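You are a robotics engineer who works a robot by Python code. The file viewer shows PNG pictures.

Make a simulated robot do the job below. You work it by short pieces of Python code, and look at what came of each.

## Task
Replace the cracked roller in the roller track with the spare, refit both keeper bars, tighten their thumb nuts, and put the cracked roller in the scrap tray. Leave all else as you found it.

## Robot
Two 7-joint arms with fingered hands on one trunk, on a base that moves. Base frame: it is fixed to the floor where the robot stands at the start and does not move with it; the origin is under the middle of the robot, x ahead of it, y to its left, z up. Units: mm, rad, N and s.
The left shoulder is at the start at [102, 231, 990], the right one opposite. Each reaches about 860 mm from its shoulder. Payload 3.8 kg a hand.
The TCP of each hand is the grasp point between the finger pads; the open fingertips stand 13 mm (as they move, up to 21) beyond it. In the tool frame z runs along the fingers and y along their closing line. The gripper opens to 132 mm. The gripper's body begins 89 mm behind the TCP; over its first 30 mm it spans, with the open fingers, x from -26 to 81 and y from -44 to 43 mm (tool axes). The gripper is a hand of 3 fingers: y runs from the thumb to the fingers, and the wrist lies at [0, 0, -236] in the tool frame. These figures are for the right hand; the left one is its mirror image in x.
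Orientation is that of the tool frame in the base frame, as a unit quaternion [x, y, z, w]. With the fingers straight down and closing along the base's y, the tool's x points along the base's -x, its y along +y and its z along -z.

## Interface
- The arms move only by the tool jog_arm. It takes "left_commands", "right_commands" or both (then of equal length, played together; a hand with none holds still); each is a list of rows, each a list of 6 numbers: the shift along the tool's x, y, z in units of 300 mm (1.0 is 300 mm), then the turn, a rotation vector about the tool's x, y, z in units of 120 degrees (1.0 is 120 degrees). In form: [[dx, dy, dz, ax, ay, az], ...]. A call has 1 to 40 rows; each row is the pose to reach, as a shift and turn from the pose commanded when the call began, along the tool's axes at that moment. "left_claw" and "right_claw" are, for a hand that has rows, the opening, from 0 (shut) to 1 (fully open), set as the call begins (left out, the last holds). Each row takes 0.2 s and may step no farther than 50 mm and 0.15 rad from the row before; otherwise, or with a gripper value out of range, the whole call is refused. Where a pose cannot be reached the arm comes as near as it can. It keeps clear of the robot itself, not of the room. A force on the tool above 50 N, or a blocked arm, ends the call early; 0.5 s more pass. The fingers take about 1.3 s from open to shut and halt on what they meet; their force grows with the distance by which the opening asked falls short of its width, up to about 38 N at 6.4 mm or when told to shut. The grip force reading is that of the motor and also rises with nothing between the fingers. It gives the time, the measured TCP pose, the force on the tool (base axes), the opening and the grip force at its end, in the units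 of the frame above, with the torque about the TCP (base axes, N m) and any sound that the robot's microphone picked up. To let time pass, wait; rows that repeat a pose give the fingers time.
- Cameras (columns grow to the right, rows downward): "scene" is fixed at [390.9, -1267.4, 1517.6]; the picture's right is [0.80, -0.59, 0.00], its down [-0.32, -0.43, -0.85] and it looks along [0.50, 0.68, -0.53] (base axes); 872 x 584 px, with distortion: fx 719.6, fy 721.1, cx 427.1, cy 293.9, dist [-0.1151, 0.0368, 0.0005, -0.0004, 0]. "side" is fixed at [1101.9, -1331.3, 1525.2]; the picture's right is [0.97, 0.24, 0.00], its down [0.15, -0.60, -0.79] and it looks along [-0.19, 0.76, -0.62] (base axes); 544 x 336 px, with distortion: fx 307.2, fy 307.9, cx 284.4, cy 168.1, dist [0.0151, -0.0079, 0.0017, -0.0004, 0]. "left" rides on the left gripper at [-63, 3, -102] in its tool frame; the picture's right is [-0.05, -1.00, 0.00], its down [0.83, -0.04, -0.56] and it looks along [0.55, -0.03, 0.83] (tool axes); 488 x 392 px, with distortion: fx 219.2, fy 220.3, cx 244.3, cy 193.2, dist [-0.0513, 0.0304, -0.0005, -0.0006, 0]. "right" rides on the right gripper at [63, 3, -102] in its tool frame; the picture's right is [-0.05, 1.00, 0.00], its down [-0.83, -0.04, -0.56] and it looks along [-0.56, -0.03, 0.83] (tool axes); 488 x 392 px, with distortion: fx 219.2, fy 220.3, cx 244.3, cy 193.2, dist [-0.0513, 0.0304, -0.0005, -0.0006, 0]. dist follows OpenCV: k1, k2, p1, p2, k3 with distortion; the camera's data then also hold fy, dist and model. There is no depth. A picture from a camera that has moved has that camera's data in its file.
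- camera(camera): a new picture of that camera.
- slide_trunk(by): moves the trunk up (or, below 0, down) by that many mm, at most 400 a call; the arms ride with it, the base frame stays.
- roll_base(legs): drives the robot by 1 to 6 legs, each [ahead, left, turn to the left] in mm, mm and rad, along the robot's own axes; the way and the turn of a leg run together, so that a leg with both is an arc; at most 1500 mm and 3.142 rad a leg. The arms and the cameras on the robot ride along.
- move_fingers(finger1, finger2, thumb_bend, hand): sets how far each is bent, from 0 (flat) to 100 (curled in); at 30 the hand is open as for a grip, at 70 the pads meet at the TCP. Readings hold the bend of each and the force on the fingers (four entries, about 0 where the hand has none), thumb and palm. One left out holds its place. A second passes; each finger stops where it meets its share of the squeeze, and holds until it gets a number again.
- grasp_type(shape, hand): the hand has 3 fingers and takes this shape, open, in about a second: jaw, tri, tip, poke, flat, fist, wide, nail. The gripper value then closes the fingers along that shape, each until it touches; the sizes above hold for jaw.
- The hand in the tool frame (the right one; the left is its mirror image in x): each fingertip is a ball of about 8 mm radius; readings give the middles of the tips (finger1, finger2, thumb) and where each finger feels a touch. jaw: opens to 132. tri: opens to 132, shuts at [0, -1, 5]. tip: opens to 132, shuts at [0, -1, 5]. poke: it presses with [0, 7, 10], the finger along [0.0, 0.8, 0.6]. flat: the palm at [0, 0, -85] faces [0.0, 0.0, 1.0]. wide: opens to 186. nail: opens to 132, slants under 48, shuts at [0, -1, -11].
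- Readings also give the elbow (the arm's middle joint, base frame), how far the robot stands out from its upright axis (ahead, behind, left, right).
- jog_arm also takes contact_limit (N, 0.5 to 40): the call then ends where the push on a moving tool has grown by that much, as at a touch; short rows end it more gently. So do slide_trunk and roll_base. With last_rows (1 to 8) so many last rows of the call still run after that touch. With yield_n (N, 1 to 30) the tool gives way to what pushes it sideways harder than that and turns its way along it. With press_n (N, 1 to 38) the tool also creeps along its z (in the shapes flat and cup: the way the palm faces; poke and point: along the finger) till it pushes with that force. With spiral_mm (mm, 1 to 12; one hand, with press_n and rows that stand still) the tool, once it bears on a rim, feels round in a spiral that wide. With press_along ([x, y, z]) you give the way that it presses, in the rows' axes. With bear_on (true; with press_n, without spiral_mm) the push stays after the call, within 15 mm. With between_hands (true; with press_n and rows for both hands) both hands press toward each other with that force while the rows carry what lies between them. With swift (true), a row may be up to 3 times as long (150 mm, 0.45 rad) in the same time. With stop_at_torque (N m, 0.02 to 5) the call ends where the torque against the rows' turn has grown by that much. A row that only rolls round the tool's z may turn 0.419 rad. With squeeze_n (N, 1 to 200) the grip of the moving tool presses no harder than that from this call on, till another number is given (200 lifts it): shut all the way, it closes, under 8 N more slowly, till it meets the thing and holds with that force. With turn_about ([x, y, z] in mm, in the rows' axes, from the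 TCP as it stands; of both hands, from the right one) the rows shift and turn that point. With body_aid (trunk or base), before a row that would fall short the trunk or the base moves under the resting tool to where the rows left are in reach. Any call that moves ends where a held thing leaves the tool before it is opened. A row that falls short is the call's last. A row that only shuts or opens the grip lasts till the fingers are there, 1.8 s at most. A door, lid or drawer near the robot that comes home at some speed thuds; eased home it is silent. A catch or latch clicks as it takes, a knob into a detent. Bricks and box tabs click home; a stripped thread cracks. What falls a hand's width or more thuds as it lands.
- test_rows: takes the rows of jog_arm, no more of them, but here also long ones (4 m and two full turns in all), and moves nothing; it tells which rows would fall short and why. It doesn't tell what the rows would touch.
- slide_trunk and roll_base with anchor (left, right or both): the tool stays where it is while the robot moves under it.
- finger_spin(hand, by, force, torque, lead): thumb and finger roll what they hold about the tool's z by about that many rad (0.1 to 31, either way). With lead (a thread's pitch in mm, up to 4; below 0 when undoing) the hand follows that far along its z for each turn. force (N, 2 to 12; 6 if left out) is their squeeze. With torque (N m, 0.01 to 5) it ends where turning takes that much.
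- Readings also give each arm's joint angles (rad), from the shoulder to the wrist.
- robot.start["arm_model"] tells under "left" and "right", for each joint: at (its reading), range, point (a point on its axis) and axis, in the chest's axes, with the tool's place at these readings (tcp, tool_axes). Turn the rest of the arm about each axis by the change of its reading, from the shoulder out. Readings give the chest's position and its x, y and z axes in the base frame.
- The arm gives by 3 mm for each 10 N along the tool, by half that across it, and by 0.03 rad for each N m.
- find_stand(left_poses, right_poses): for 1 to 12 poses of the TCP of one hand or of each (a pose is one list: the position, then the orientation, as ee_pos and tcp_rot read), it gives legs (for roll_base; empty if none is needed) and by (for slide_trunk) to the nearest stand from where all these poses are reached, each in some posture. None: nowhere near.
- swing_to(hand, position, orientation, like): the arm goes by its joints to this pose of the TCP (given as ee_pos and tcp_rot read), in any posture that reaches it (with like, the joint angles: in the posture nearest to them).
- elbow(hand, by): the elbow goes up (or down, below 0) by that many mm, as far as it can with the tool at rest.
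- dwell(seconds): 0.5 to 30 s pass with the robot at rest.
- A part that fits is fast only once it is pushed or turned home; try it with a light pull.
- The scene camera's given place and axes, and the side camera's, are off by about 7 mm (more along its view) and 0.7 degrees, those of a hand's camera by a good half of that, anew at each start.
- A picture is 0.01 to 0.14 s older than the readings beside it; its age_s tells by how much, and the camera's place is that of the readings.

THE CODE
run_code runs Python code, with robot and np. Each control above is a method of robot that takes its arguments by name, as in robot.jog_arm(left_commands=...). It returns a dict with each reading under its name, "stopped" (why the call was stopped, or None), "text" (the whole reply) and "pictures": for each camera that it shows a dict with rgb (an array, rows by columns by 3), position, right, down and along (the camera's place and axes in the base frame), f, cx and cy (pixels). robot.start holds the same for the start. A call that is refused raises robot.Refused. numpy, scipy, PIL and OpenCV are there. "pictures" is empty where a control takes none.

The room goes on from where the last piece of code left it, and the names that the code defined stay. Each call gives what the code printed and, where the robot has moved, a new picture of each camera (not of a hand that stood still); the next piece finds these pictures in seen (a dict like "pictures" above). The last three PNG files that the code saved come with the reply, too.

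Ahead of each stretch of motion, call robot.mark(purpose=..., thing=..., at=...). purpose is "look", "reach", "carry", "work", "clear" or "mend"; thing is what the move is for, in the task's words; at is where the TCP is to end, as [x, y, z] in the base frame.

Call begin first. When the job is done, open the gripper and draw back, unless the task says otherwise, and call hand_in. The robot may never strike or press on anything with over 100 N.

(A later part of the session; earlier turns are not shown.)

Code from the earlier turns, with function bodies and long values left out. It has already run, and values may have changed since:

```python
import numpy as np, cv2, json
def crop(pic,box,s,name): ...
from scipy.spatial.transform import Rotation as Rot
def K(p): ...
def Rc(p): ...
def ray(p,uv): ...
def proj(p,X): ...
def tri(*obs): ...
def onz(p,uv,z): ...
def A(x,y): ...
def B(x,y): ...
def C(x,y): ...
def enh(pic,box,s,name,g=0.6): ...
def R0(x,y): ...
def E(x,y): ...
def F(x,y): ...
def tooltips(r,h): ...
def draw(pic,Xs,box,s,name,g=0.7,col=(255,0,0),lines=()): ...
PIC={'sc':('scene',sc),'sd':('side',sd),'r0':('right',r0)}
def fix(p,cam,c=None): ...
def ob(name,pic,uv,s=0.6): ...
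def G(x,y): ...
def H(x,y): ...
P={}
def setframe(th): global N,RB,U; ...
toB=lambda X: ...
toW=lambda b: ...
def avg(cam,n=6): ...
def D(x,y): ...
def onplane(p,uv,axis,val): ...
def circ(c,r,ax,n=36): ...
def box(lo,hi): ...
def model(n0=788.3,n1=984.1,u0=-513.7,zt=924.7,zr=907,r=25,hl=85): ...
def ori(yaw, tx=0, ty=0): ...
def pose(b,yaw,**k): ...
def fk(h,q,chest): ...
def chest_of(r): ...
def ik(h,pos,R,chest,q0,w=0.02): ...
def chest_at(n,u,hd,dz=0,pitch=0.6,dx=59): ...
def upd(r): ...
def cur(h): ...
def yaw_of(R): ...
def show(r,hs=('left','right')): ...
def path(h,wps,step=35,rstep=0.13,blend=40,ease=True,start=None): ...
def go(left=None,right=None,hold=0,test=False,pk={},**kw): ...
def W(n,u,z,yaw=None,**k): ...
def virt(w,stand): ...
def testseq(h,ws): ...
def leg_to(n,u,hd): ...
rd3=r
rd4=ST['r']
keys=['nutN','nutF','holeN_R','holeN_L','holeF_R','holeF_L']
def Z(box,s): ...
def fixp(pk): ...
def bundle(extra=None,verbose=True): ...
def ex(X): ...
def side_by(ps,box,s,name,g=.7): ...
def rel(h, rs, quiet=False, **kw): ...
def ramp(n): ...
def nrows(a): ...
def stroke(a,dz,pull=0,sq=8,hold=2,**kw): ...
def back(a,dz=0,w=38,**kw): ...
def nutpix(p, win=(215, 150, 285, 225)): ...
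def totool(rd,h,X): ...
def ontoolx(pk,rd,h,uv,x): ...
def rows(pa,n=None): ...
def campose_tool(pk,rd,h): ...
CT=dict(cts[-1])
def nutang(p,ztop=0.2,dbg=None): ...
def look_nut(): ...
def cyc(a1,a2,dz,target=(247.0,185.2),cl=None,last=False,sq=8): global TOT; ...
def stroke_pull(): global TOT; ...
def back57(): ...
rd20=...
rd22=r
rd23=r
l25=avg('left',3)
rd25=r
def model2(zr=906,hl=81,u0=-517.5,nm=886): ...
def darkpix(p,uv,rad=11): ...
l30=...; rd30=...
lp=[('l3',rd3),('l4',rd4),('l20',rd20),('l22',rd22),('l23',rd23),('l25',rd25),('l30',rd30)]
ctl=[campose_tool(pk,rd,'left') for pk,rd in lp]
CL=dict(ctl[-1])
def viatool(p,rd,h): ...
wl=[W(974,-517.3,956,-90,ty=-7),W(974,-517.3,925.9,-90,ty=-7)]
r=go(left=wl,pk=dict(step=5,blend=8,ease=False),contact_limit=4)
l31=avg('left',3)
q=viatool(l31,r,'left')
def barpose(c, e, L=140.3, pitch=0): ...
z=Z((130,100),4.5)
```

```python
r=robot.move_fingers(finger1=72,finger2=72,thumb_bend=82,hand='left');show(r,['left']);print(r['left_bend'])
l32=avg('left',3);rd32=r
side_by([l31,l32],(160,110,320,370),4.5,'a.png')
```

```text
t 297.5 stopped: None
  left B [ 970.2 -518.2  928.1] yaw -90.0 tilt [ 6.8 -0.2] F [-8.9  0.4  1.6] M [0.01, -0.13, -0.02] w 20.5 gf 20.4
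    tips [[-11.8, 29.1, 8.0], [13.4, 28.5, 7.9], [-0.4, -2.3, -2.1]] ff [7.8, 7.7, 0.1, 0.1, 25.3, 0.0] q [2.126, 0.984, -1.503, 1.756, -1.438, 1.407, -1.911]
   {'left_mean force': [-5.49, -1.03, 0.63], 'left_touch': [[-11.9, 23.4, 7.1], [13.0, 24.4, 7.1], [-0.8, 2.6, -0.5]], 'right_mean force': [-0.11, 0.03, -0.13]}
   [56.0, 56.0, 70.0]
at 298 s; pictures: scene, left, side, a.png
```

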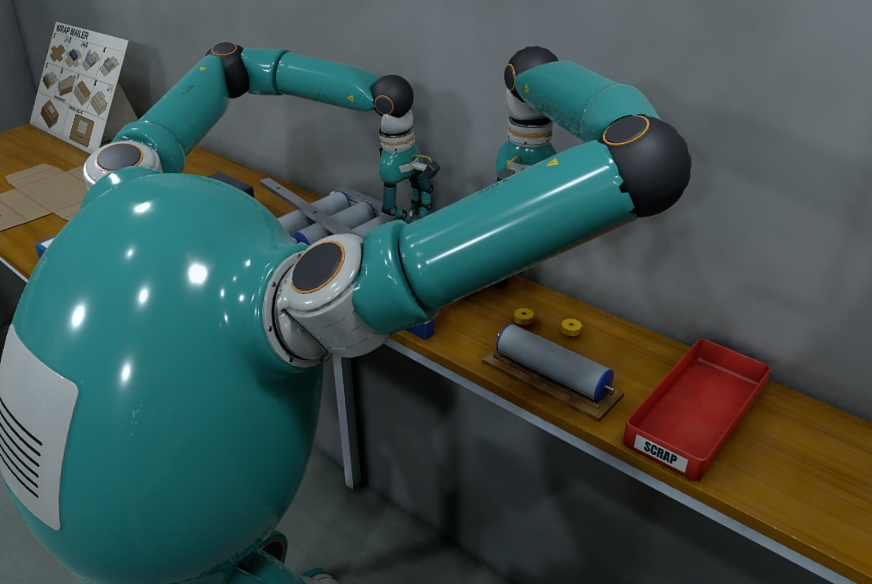

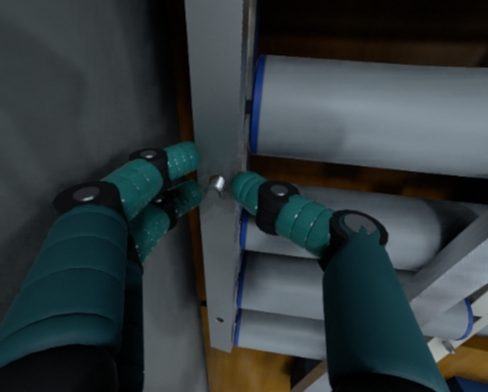

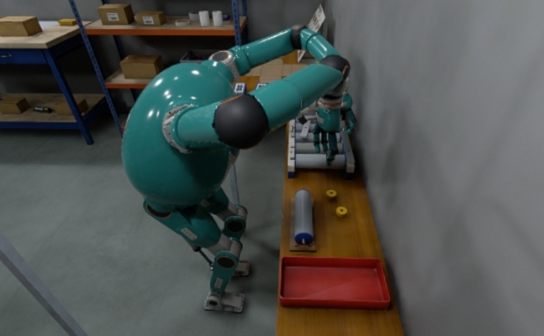

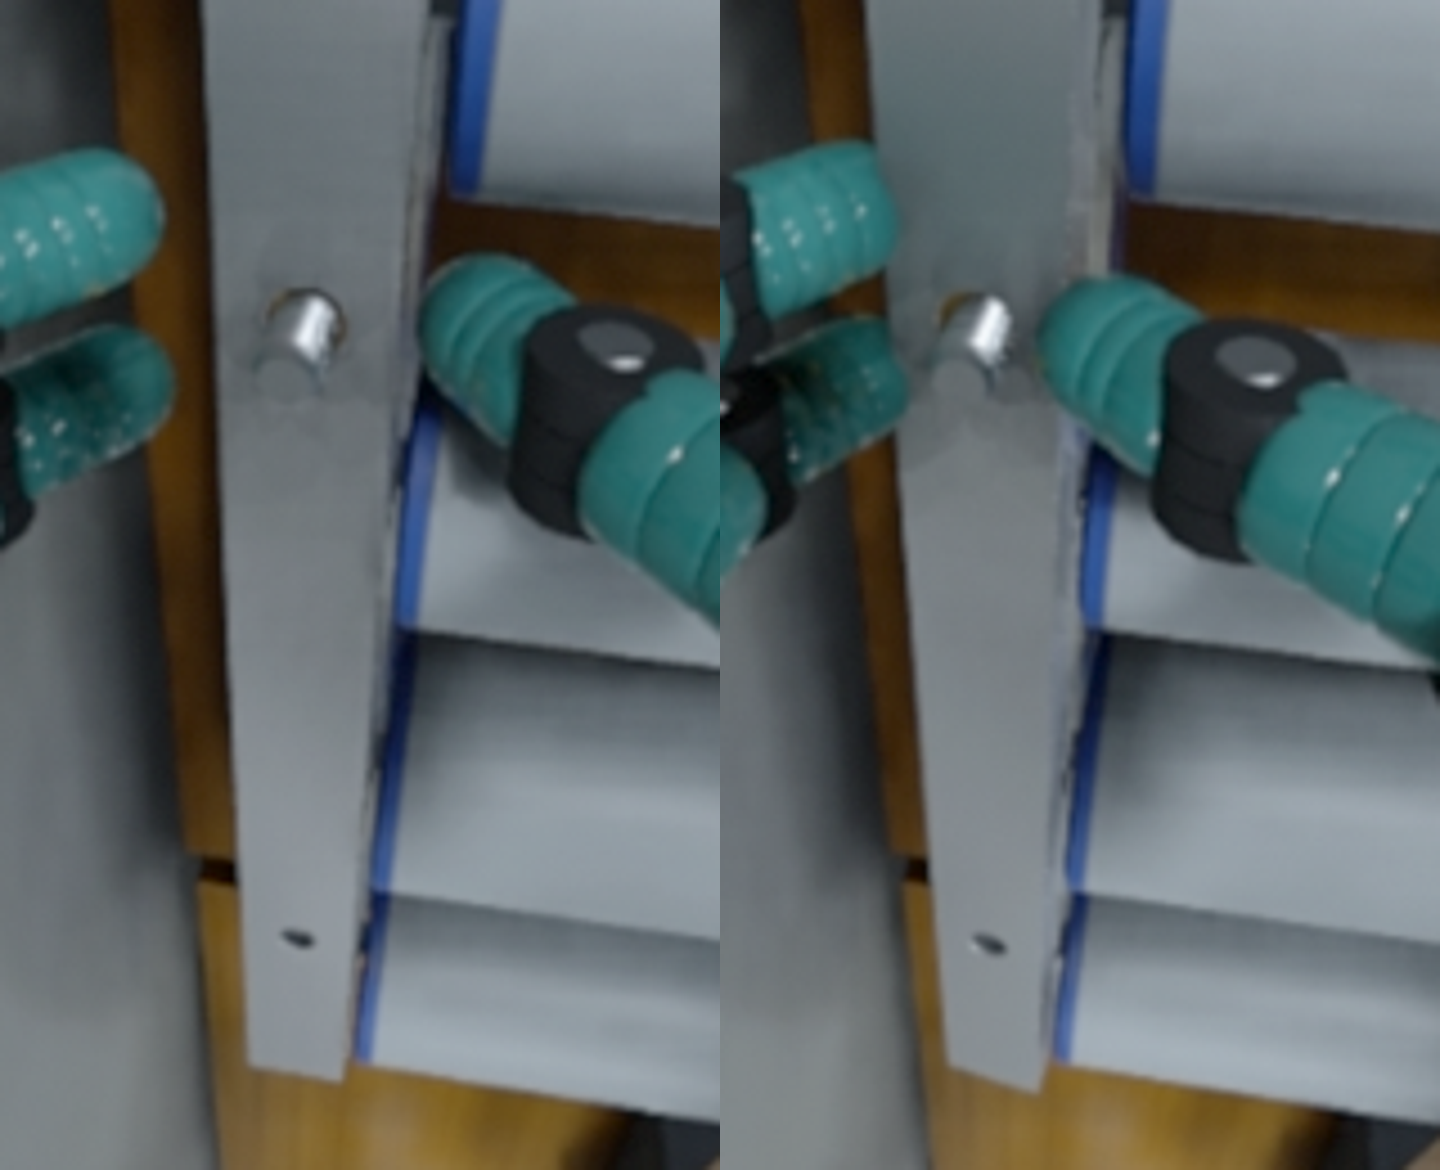

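```python
def onx(p,uv,x):
    o,d=ray(p,uv);return o+d*(x-o[0])/d[0]
side_by([l31,l32],(200,305,250,360),14,'a.png',g=.8)
side_by([l31,l32],(185,140,275,225),8,'b.png',g=.8)
z=Z((160,110),4.5)
for a,b in (((250,1067),(343,1081)),((228,1066),(318,1092))):
    A_,B_=onx(CL,z(*a),199),onx(CL,z(*b),199);print(A_,B_,np.degrees(np.arctan2(A_[2]-B_[2],A_[1]-B_[1])))
```

```text
[199.   19.2   0.4] [199.   -2.6  -1.9] 6.078936513733331
[199.   24.4   0.5] [199.    3.1  -4.3] 12.59661388426692
at 298 s; pictures: a.png, b.png
```

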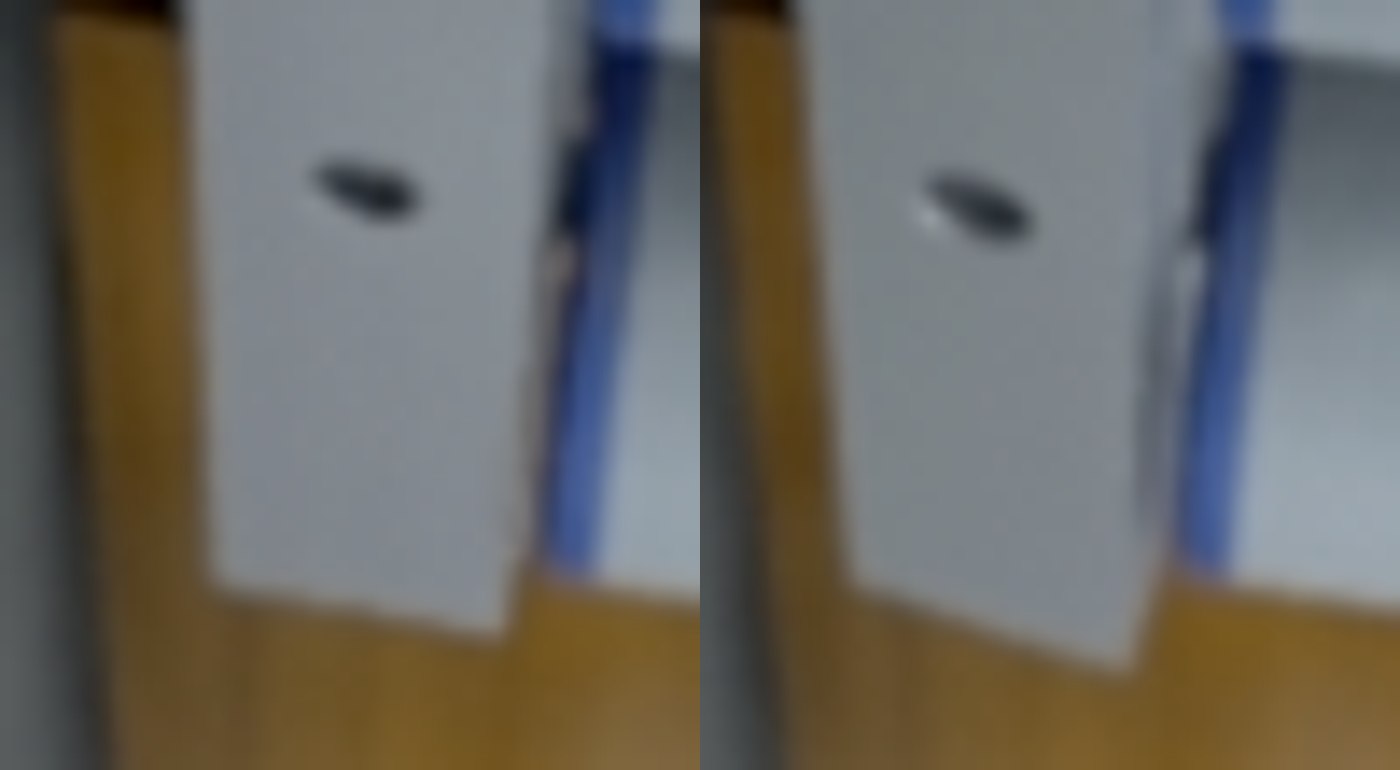

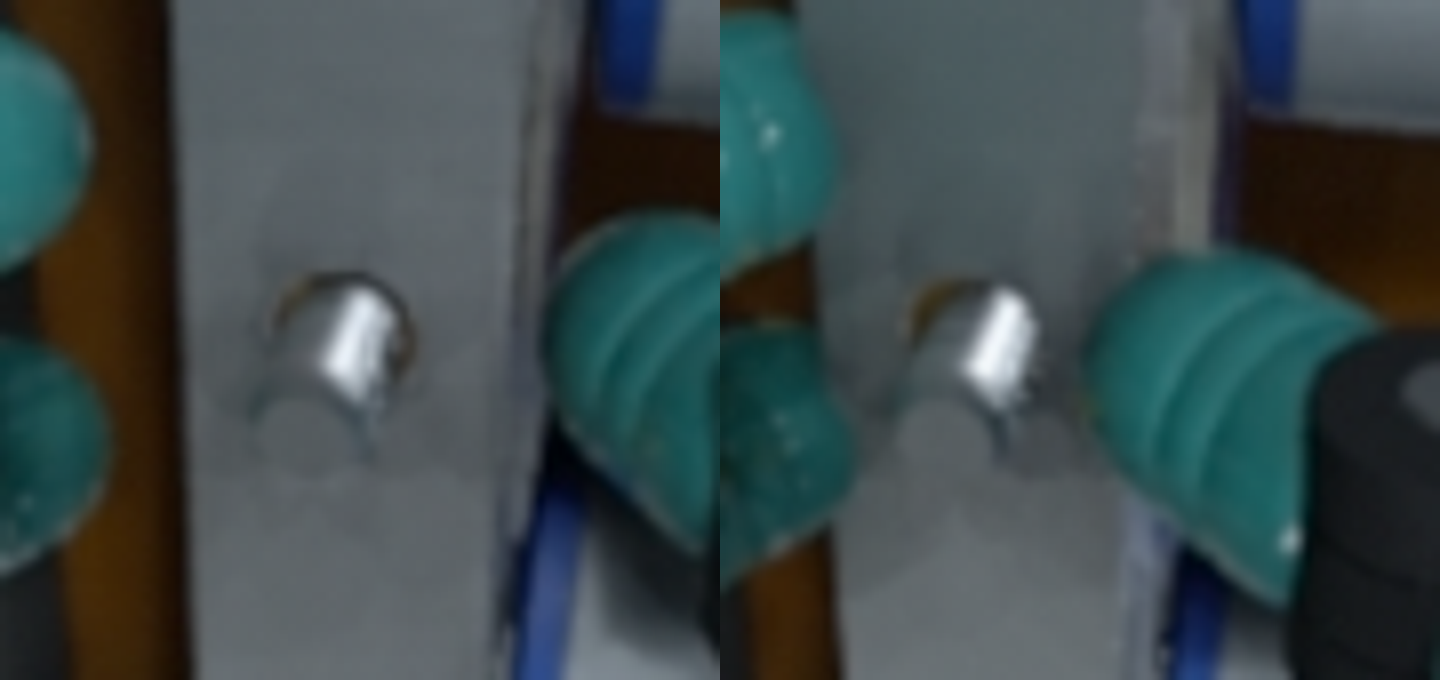

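```python
robot.mark(purpose='mend',thing='far keeper bar',at=list(map(float,toW((970,-517.5,925)))))
r=rel('left',[[0,-5*s,-0.6*s,-np.radians(6)*s,0,0] for s in (.35,.7,1,1,1)],turn_about=[0,13,2.5])
l33=avg('left',3);rd33=r;print(r['left_bend'])
side_by([l32,l33],(160,110,320,370),4.5,'a.png')
```

```text
t 298.8 stopped: None
  left B [ 968.1 -518.8  925.2] yaw -90.1 tilt [12.7 -0.2] F [-1.7 -0.6 -0.4] M [0.03, 0.01, -0.04] w 20.1 gf 21.8
    tips [[-12.0, 31.5, 7.6], [12.7, 30.8, 8.6], [0.7, 0.0, -4.0]] ff [10.5, 10.6, 0.1, 0.0, 21.9, 0.0] q [2.147, 1.016, -1.536, 1.874, -1.548, 1.347, -1.806]
   {'left_mean force': [-1.94, -0.49, -0.11], 'left_touch': [[-12.2, 26.4, 6.3], [12.0, 25.6, 6.3], [-0.5, 5.4, -1.8]], 'right_mean force': [-0.08, 0.21, 0.11], "left joints allow a turn about the tool's z of": [1.047, -4.712]}
   [55.0, 55.0, 70.0]
at 299 s; pictures: scene, left, side, a.png
```

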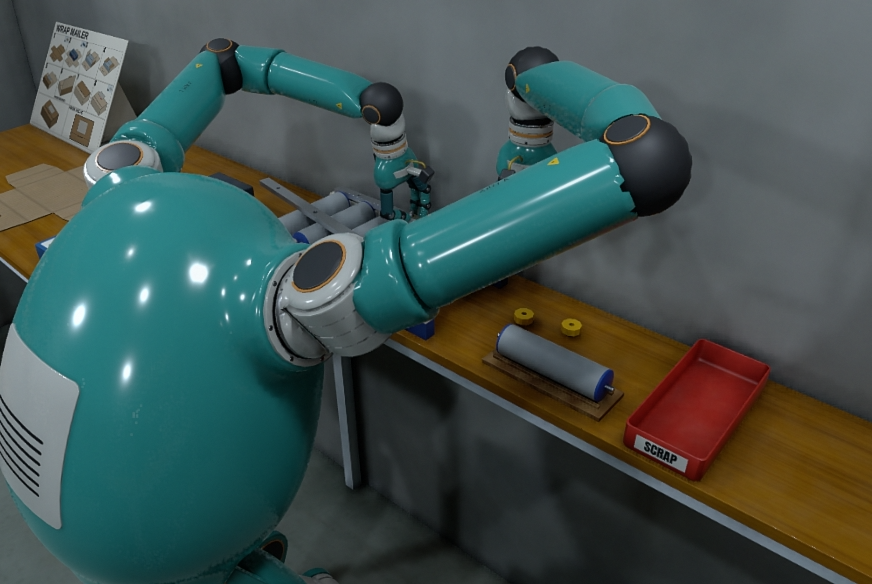

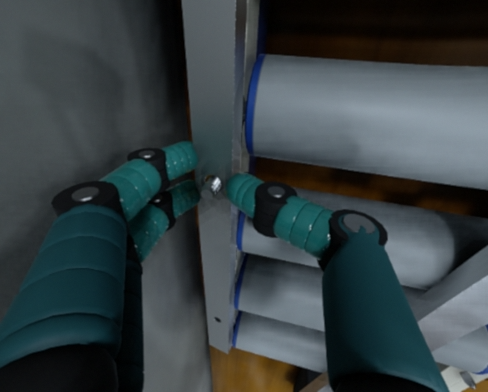

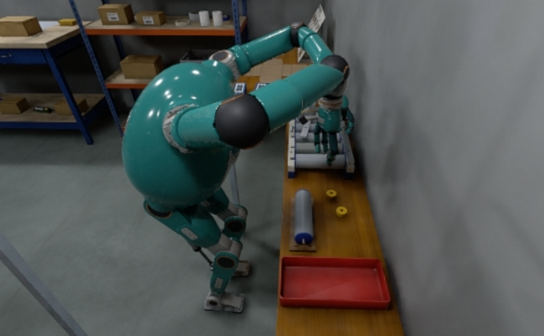

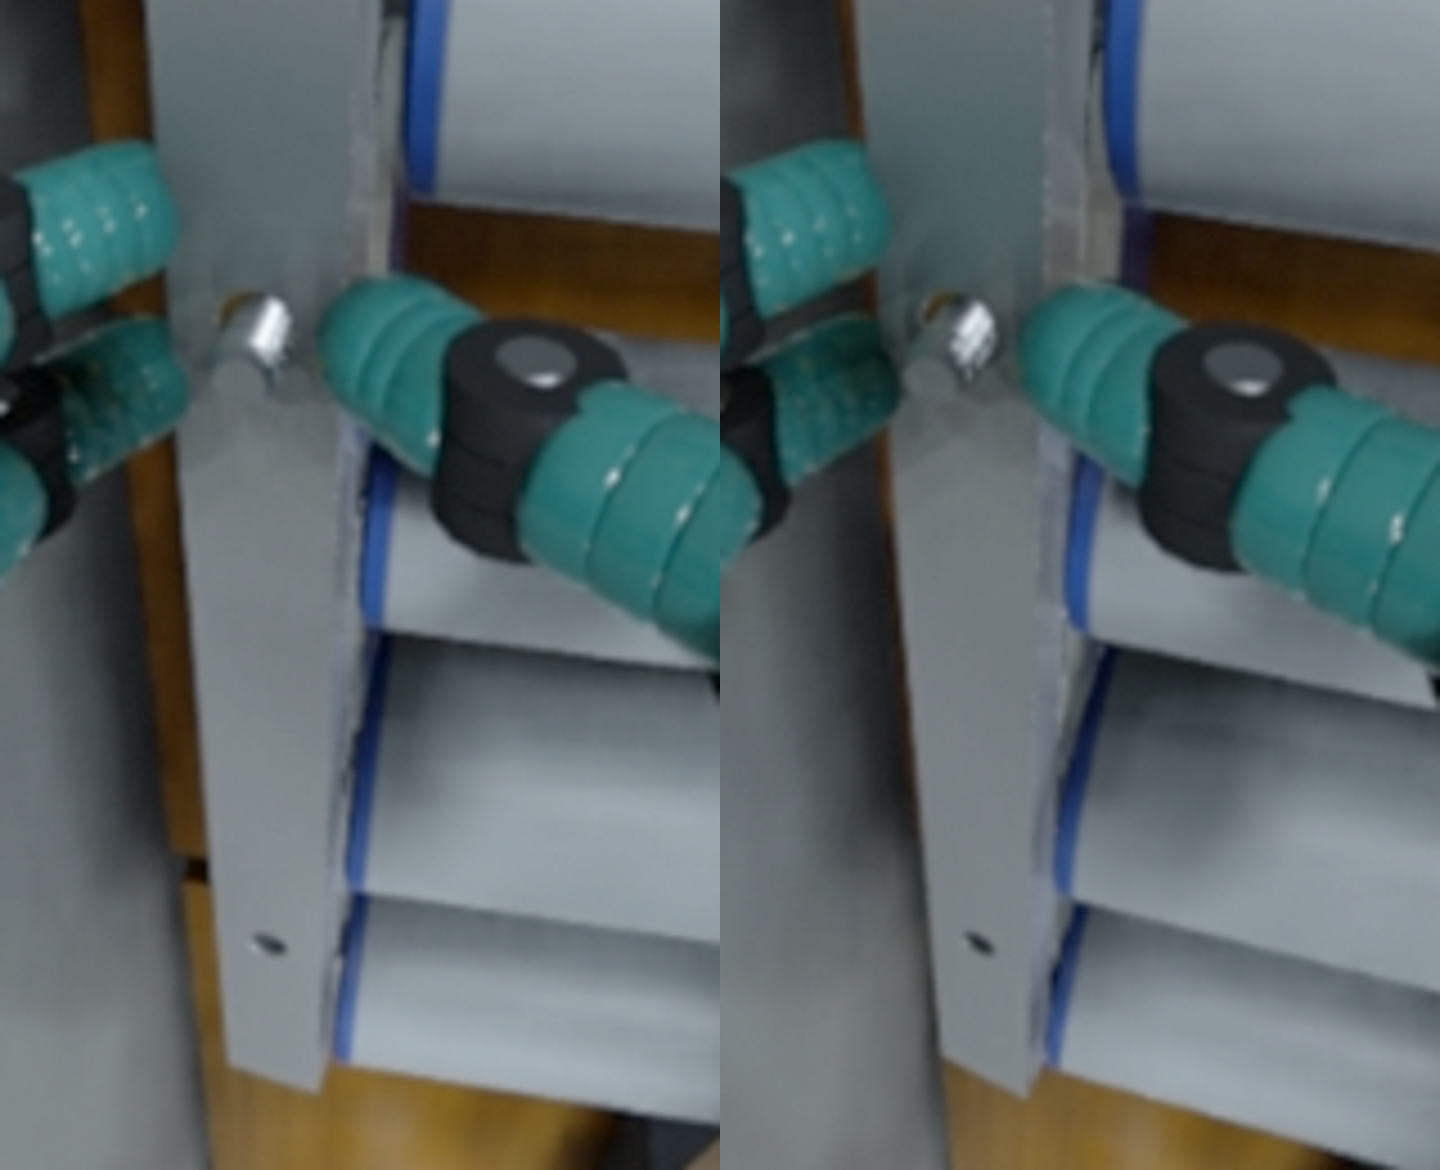

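```python
def relw(h,steps,**kw):
    # steps: rows of [dn,du,dz mm, rn,ru,rz deg] in bench axes, cumulative
    Ri=cur(h)[1].inv()
    return rel(h,[list(Ri.apply(toW(s[:3])))+list(Ri.apply(toW(np.radians(s[3:6]))) if len(s)>3 else [0,0,0]) for s in steps],**kw)
robot.mark(purpose='carry',thing='far keeper bar',at=list(map(float,toW((930,-380,1060)))))
r=relw('left',[[-1.5*min(1,2*s),0,10*s,0,-4*s,0] for s in (.15,.35,.6,.85,1,1)],turn_about=[0,15.7,2.3],contact_limit=12)
l34=avg('left',3);rd34=r;print(r['left_bend'])
side_by([l33,l34],(160,110,320,370),4.5,'a.png')
```

```text
t 300.1 stopped: None
  left B [ 967.9 -517.9  935.6] yaw -90.1 tilt [16.8 -0.1] F [-1.3 -0.1 -3.5] M [0.01, 0.04, -0.02] w 20.0 gf 23.3
    tips [[-12.0, 32.6, 8.9], [11.8, 31.6, 8.7], [-0.6, 1.8, -5.2]] ff [11.4, 11.5, 0.1, 0.1, 23.6, 0.0] q [2.164, 1.038, -1.536, 1.939, -1.611, 1.342, -1.745]
   {'left_touch': [[-11.8, 27.6, 6.0], [12.4, 27.4, 5.9], [0.5, 7.5, -2.5]], "left joints allow a turn about the tool's z of": [1.222, -4.712]}
   [55.0, 55.0, 71.0]
at 300 s; pictures: scene, left, side, a.png
```

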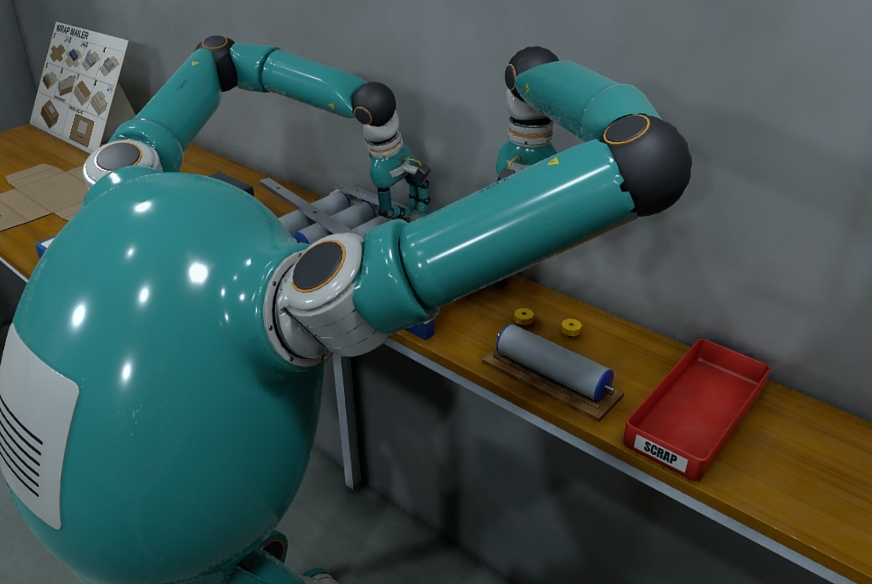

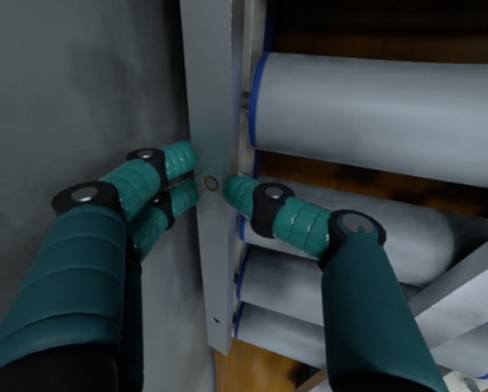

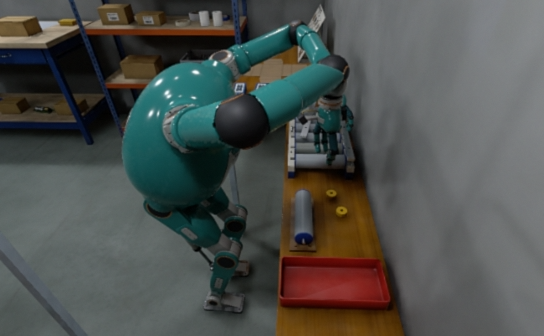

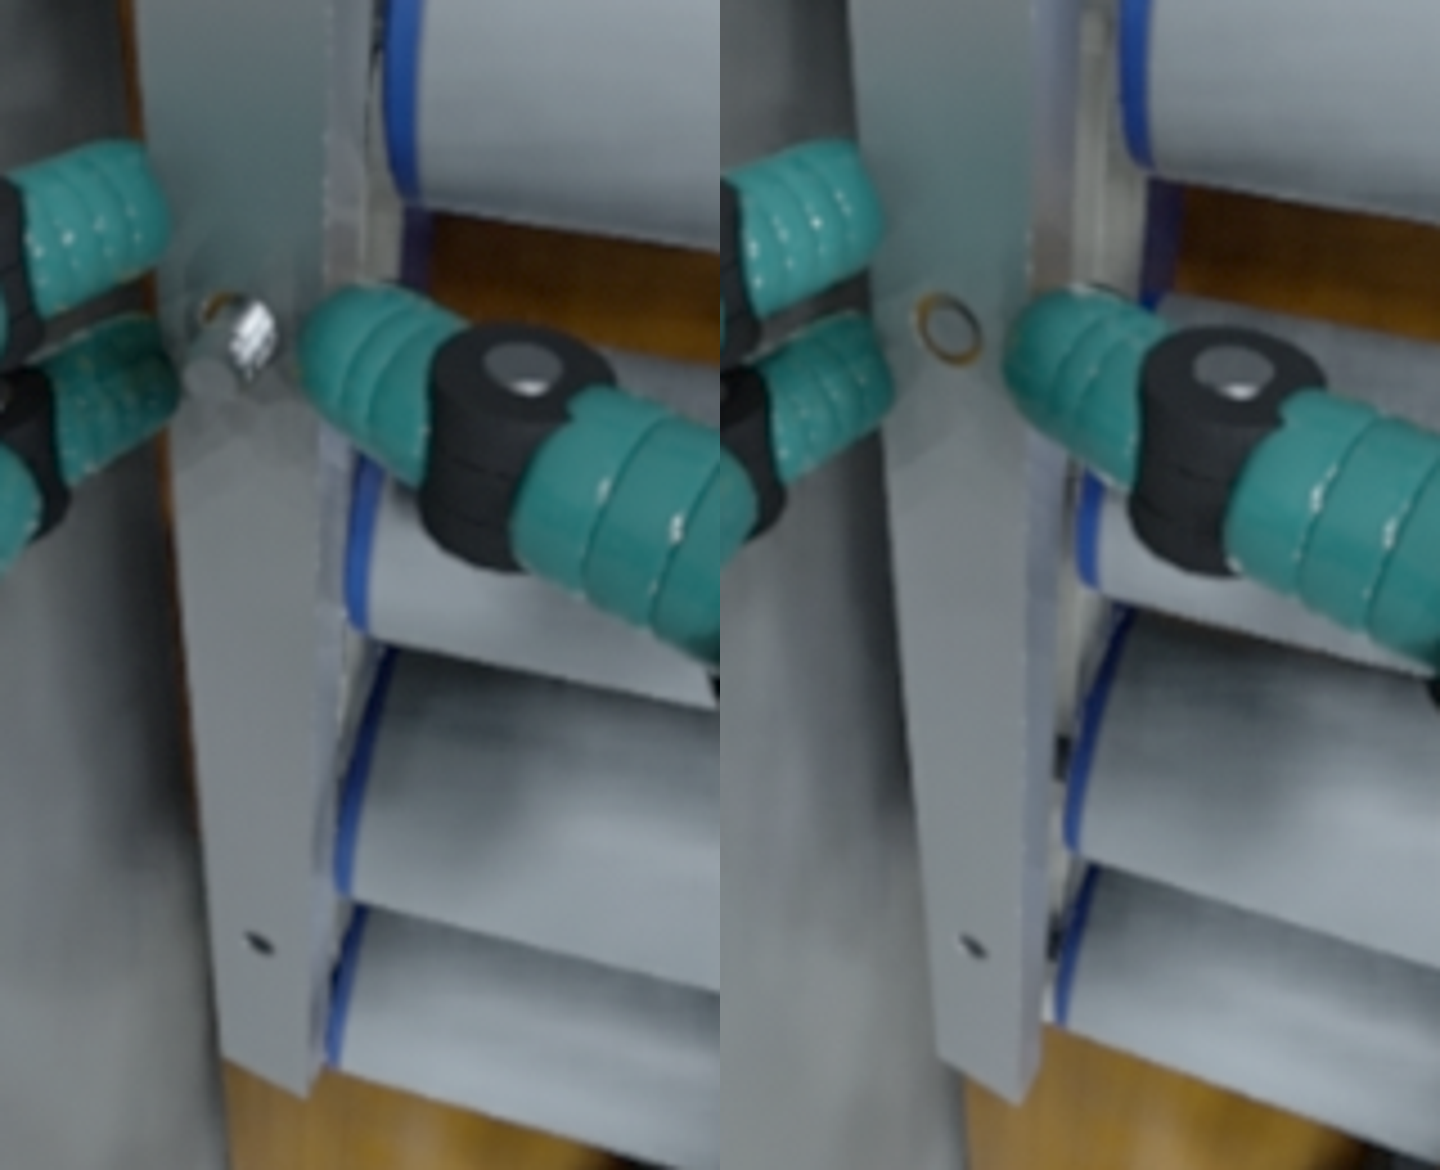

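```python
r=relw('left',[[0,0,d,0,0,0] for d in (3,7,12,17,22,26)],contact_limit=12)
l35=avg('left',3);rd35=r
b=toB(cur('left')[0])
wl=[W(b[0]-15,b[1]+40,972,-90,ty=-19),W(928,-372,972,-90,ty=-22)]
wr=[W(886,-700,1020,5),W(886,-622.5,990,0)]
r=go(left=wl,right=wr,test=True,pk=dict(step=20))
if 'short' not in r['text']:
    r=go(left=wl,right=wr,pk=dict(step=20),right_claw=56/132)
    l36=avg('left',3);rd36=r;r36=avg('right',4);PIC['r36']=('right',r36);print(r['left_bend'])
    side_by([l35,l36],(160,110,320,370),4.5,'a.png')
    draw(viatool(r36,r,'right'),[],(60,0,440,330),3.6,'b.png',lines=model2(hl=82.5))
```

```text
t 301.7 stopped: None
  left B [ 969.4 -517.2  960.6] yaw -89.9 tilt [16.7 -0.1] F [ 0.3  0.1 -3.1] M [-0.04, 0.02, -0.01] w 19.8 gf 23.1
    tips [[-12.0, 32.6, 8.9], [11.8, 31.6, 8.7], [-0.6, 1.8, -5.2]] ff [11.7, 11.6, 0.0, 0.1, 22.8, 0.0] q [2.199, 1.049, -1.504, 1.916, -1.56, 1.384, -1.778]
   {'left_touch': [[-11.5, 27.2, 5.8], [12.2, 26.7, 5.7], [-0.5, 7.1, -1.2]], "left joints allow a turn about the tool's z of": [1.222, -4.712]}
   13 every row is in reach
left fingertips at the last pose, as now bent (base frame): [[1020.0, -170.0, 977.0], [1015.0, -146.0, 977.0], [985.0, -165.0, 979.0]]
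right fingertips at the last pose, as now bent (base frame): [[980.0, -391.0, 986.0], [1004.0, -386.0, 986.0], [1005.0, -448.0, 987.0]]
t 304.8 stopped: None
  left B [ 928.5 -373.   973.2] yaw -90.2 tilt [21.4 -0.1] F [ 0.1 -0.4 -3.4] M [-0.03, 0.02, -0.01] w 19.7 gf 22.9
    tips [[-12.0, 32.6, 8.9], [11.8, 31.6, 8.7], [-0.6, 1.8, -5.2]] ff [11.6, 11.5, 0.0, 0.0, 22.9, 0.0] q [2.145, 1.557, -1.497, 2.241, -1.616, 1.319, -1.951]
  right B [ 885.7 -623.4  991.4] yaw -0.1 tilt [-0.2  0.1] F [-0.  -0.1  0.5] M [0.01, -0.0, 0.0] w 55.1 gf 0.0
    tips [[11.3, 34.1, 4.4], [-12.5, 35.2, 4.6], [0.4, -36.7, 4.1]] ff [0.1, 0.1, 0.1, 0.0, 0.0, 0.0] q [2.491, 0.805, -1.712, 1.763, -1.04, 1.332, 2.909]
   {'left_touch': [[-12.5, 26.6, 6.3], [12.3, 26.6, 6.2], [0.4, 6.7, -1.6]], "left joints allow a turn about the tool's z of": [1.047, -4.887], "right joints allow a turn about the tool's z of": [0.524, -6.109]}
   [55.0, 55.0, 71.0]
at 305 s; pictures: scene, right, left, side, a.png, b.png
```

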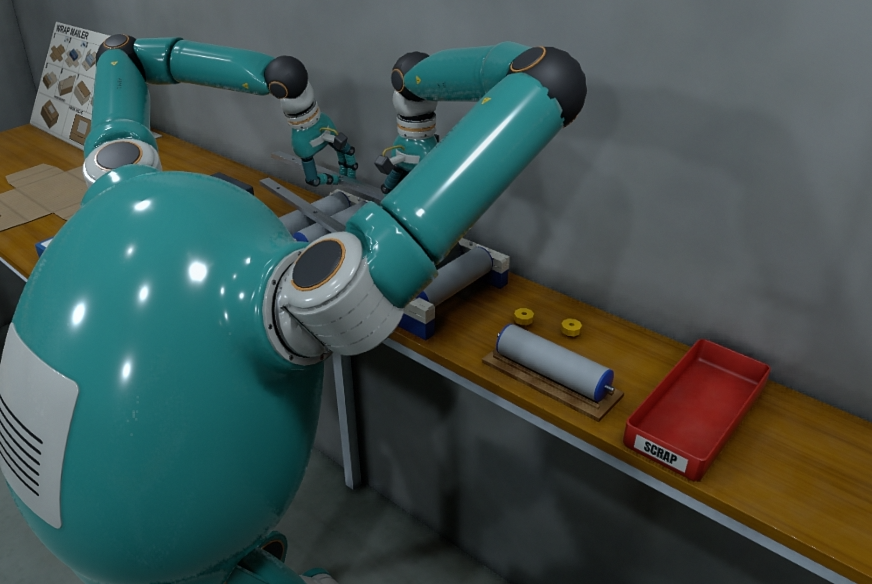

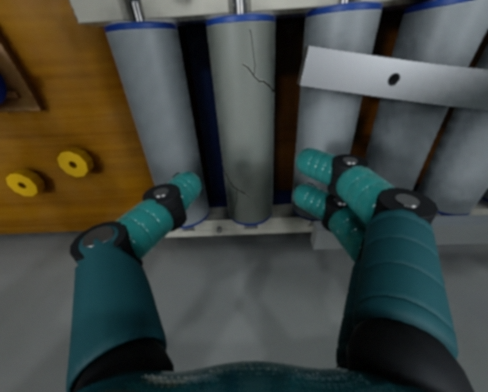

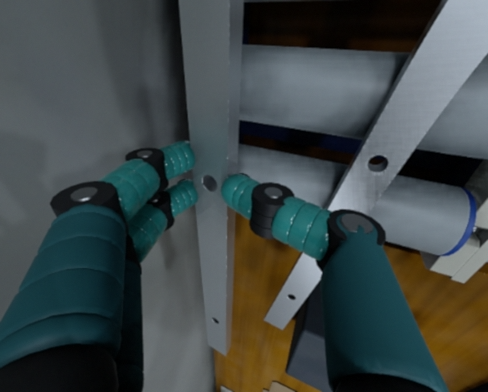

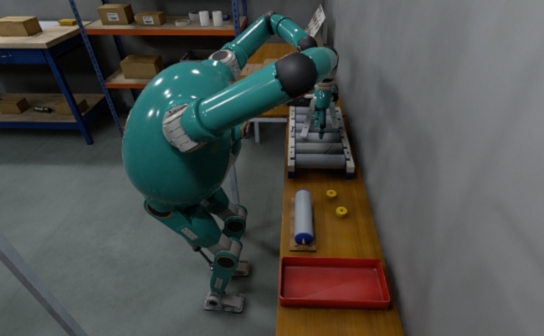

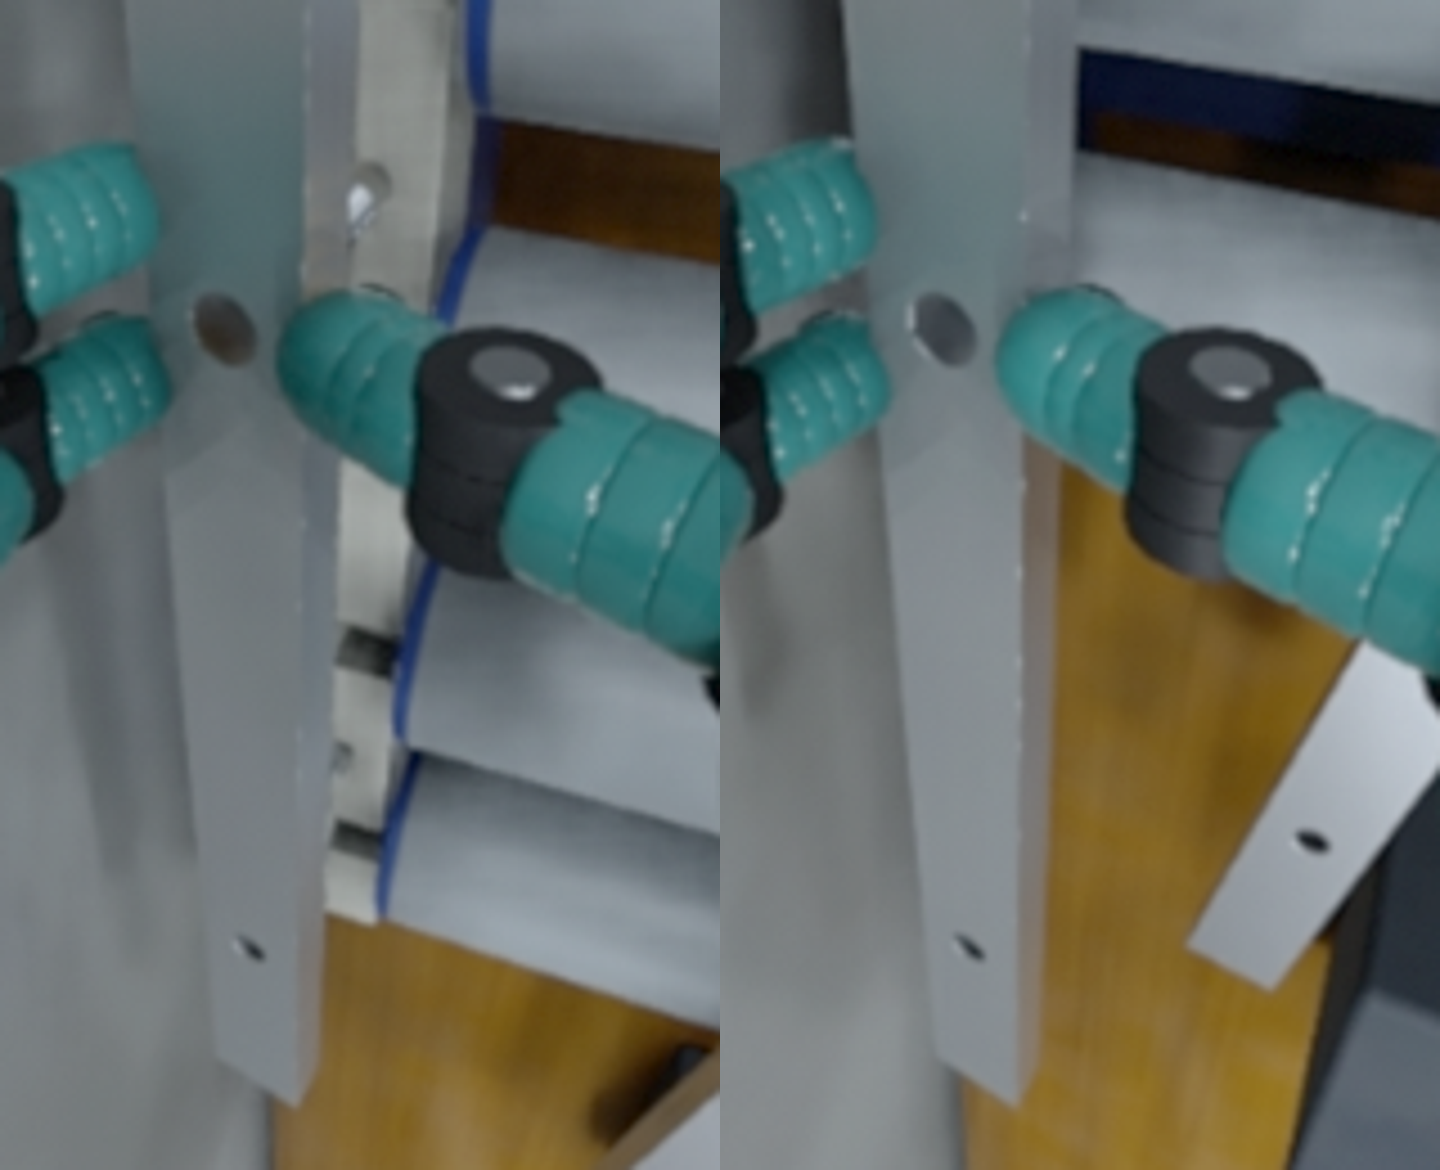

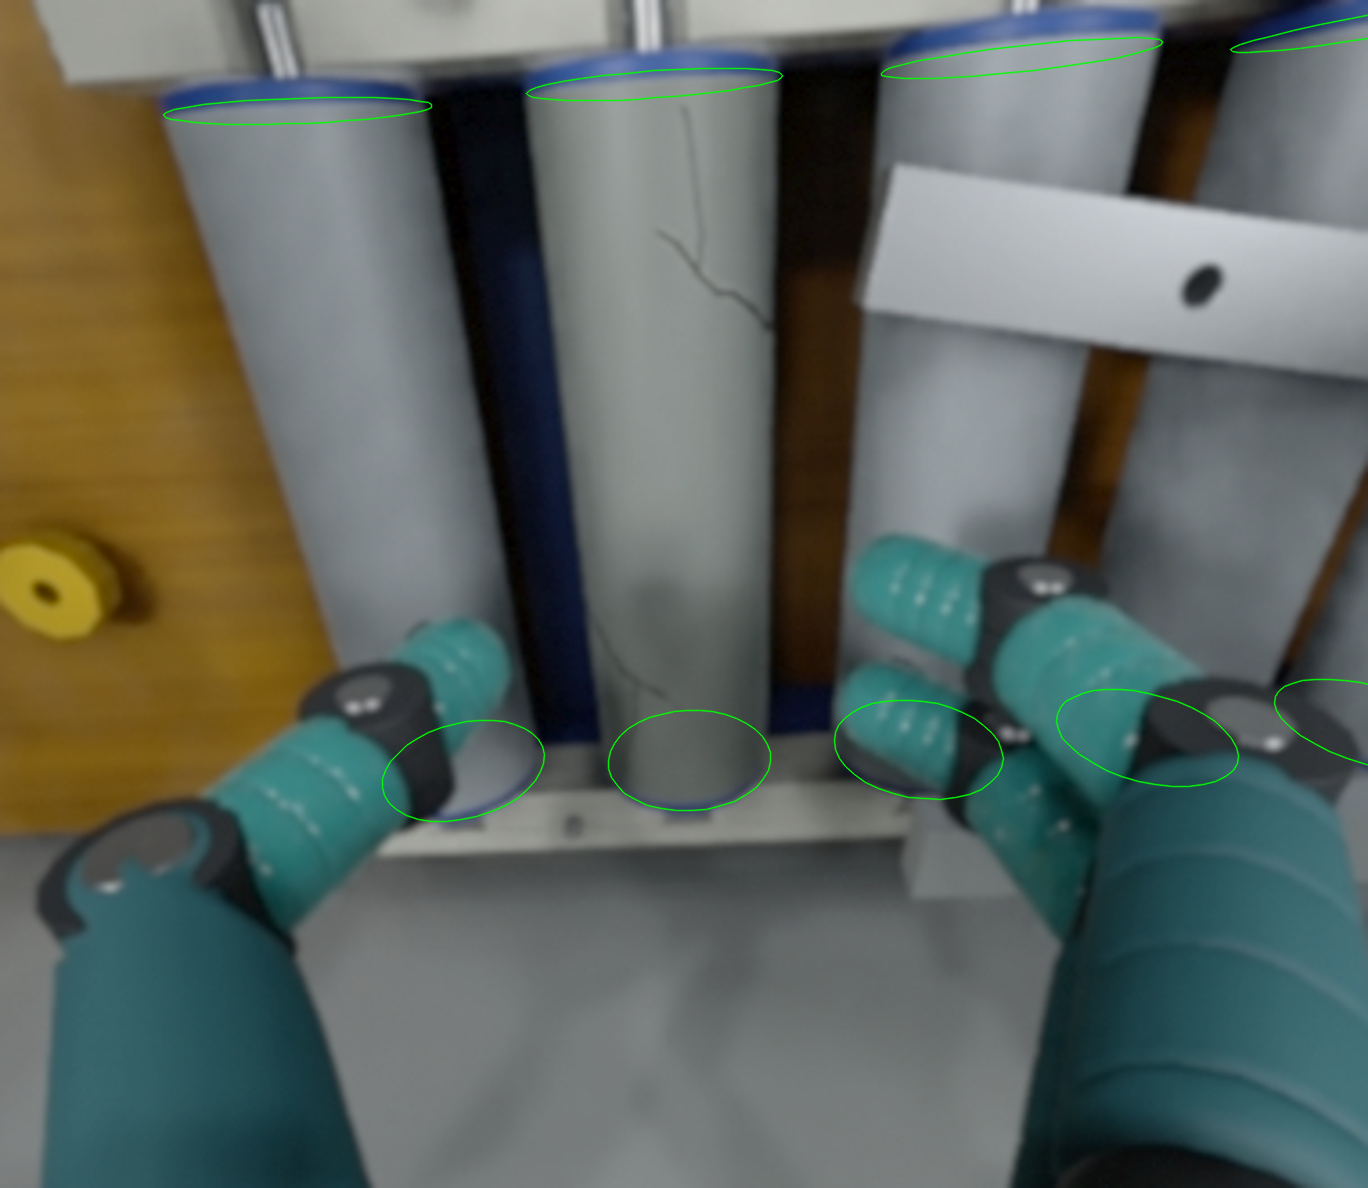

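```python
z=Z((60,0),3.6)
fd=onx(CT,z(1047,578),20);fp=onx(CT,z(1243,722),20.5);td=onx(CT,z(363,694),10);tpip=onx(CT,z(140,845),11.5)
print(fd,fp,td,tpip)
q=viatool(r36,rd36,'right')
def roller_fit(q,edges,zr=906):
    # edges: pixel pairs on both silhouettes
    out=[]
    for a,b in edges:
        (o,d1),(_,d2)=ray(q,a),ray(q,b);o=toB(o);d1=toB(d1);d2=toB(d2)
        a1=np.arctan2(d1[1],-d1[2]);a2=np.arctan2(d2[1],-d2[2]);D_=25/np.sin(abs(a1-a2)/2);m=(a1+a2)/2
        out.append((o[1]+D_*np.sin(m),o[2]-D_*np.cos(m),o[1]+(o[2]-zr)*np.tan(m),(o[0]+d1[0]/-d1[2]*(o[2]-zr))))
    return np.array(out)
print(roller_fit(q,[(z(531,120),z(779,110)),(z(560,400),z(774,390)),(z(593,660),z(770,650))]))
print('ends',toB(onz(q,z(650,50),931)),toB(onz(q,z(688,807),931)))
def clear(tilt,dy,dz,opn):
    R2=np.array([[np.cos(tilt),-np.sin(tilt)],[np.sin(tilt),np.cos(tilt)]])
    res=[]
    for tip,d_,p_,sg in (((34.6,4.8),fd,fp,1),((-36.5,4.0),td,tpip,-1)):
        pts_=np.array([[tip[0]+sg*opn,-tip[1]],[d_[1]+sg*opn*.8,-d_[2]],[p_[1]+sg*opn*.4,-p_[2]]])@R2.T+[dy,dz]
        s=np.linspace(0,1,20)[:,None];L=np.vstack([pts_[0]+(pts_[1]-pts_[0])*s,pts_[1]+(pts_[2]-pts_[1])*s])
        res+=[np.linalg.norm(L-[sg*70,0],axis=1).min()-33,np.linalg.norm(pts_[0])-33,pts_[0][1]]
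    return np.array(res)
for tl_ in (0,4,7,10):
    for dz in (8,10,12):
        print(tl_,dz,clear(np.radians(tl_),1-4.4*np.sin(np.radians(tl_)),dz,-2))
```

```text
[ 20.   49.5 -13.2] [ 20.5  54.7 -46.8] [ 10.  -42.5 -18. ] [ 11.5 -56.5 -47.8]
[[-622.7  902.7 -622.6  807.5]
 [-623.3  905.9 -623.3  861.7]
 [-623.1  905.  -623.1  932.8]]
ends [ 800.8 -622.8  931. ] [ 967.2 -623.3  931. ]
0 8 [-3.2  0.8  3.2  3.2  0.7  4. ]
0 10 [-1.9  1.   5.2  3.7  1.   6. ]
0 12 [-0.6  1.4  7.2  4.3  1.4  8. ]
4 8 [-0.4  1.   5.5  1.9  0.5  1.6]
4 10 [0.8 1.4 7.5 2.6 0.6 3.6]
4 12 [2.  1.9 9.5 3.2 0.9 5.6]
7 8 [ 1.5  1.2  7.2  0.7  0.3 -0.2]
7 10 [2.6 1.7 9.2 1.5 0.3 1.8]
7 12 [ 3.7  2.2 11.2  2.2  0.5  3.8]
10 8 [ 3.3  1.4  8.9 -0.7  0.1 -1.9]
10 10 [ 4.3  1.9 10.9  0.2  0.   0.1]
10 12 [ 5.3  2.6 12.9  1.1  0.1  2.1]
at 305 s; pictures: none, as the robot has not moved
```

```python
robot.mark(purpose='reach',thing='cracked roller',at=list(map(float,toW((884.5,-622.5,915.5)))))
r=go(right=[W(884.5,-622.5,940,0,tx=7)],pk=dict(step=18),right_claw=54/132)
r37=avg('right',3);rd37=r;q=viatool(r37,r,'right')
draw(q,list(tooltips(r,'right')),(120,0,400,300),4,'a.png',lines=[toW([[n,-623+s*25,906] for n in np.linspace(803,967,15)]) for s in (-1,1)])
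```

```text
t 306.2 stopped: None
  right B [ 883.7 -621.   941.1] yaw 0.0 tilt [0.2 6.9] F [-1.2 -0.  -0.3] M [-0.01, 0.01, 0.01] w 54.1 gf 0.0
    tips [[11.3, 34.1, 4.4], [-12.5, 35.2, 4.6], [-0.2, -36.4, 3.5]] ff [0.0, 0.1, 0.0, 0.0, 0.1, 0.1] q [2.388, 0.859, -1.735, 1.876, -1.147, 1.138, 2.948]
   {'left_touch': [[-12.4, 27.2, 5.6], [12.1, 26.7, 6.3], [0.6, 7.3, -2.0]], "right joints allow a turn about the tool's z of": [0.698, -5.934]}
at 306 s; pictures: scene, right, side, a.png
```

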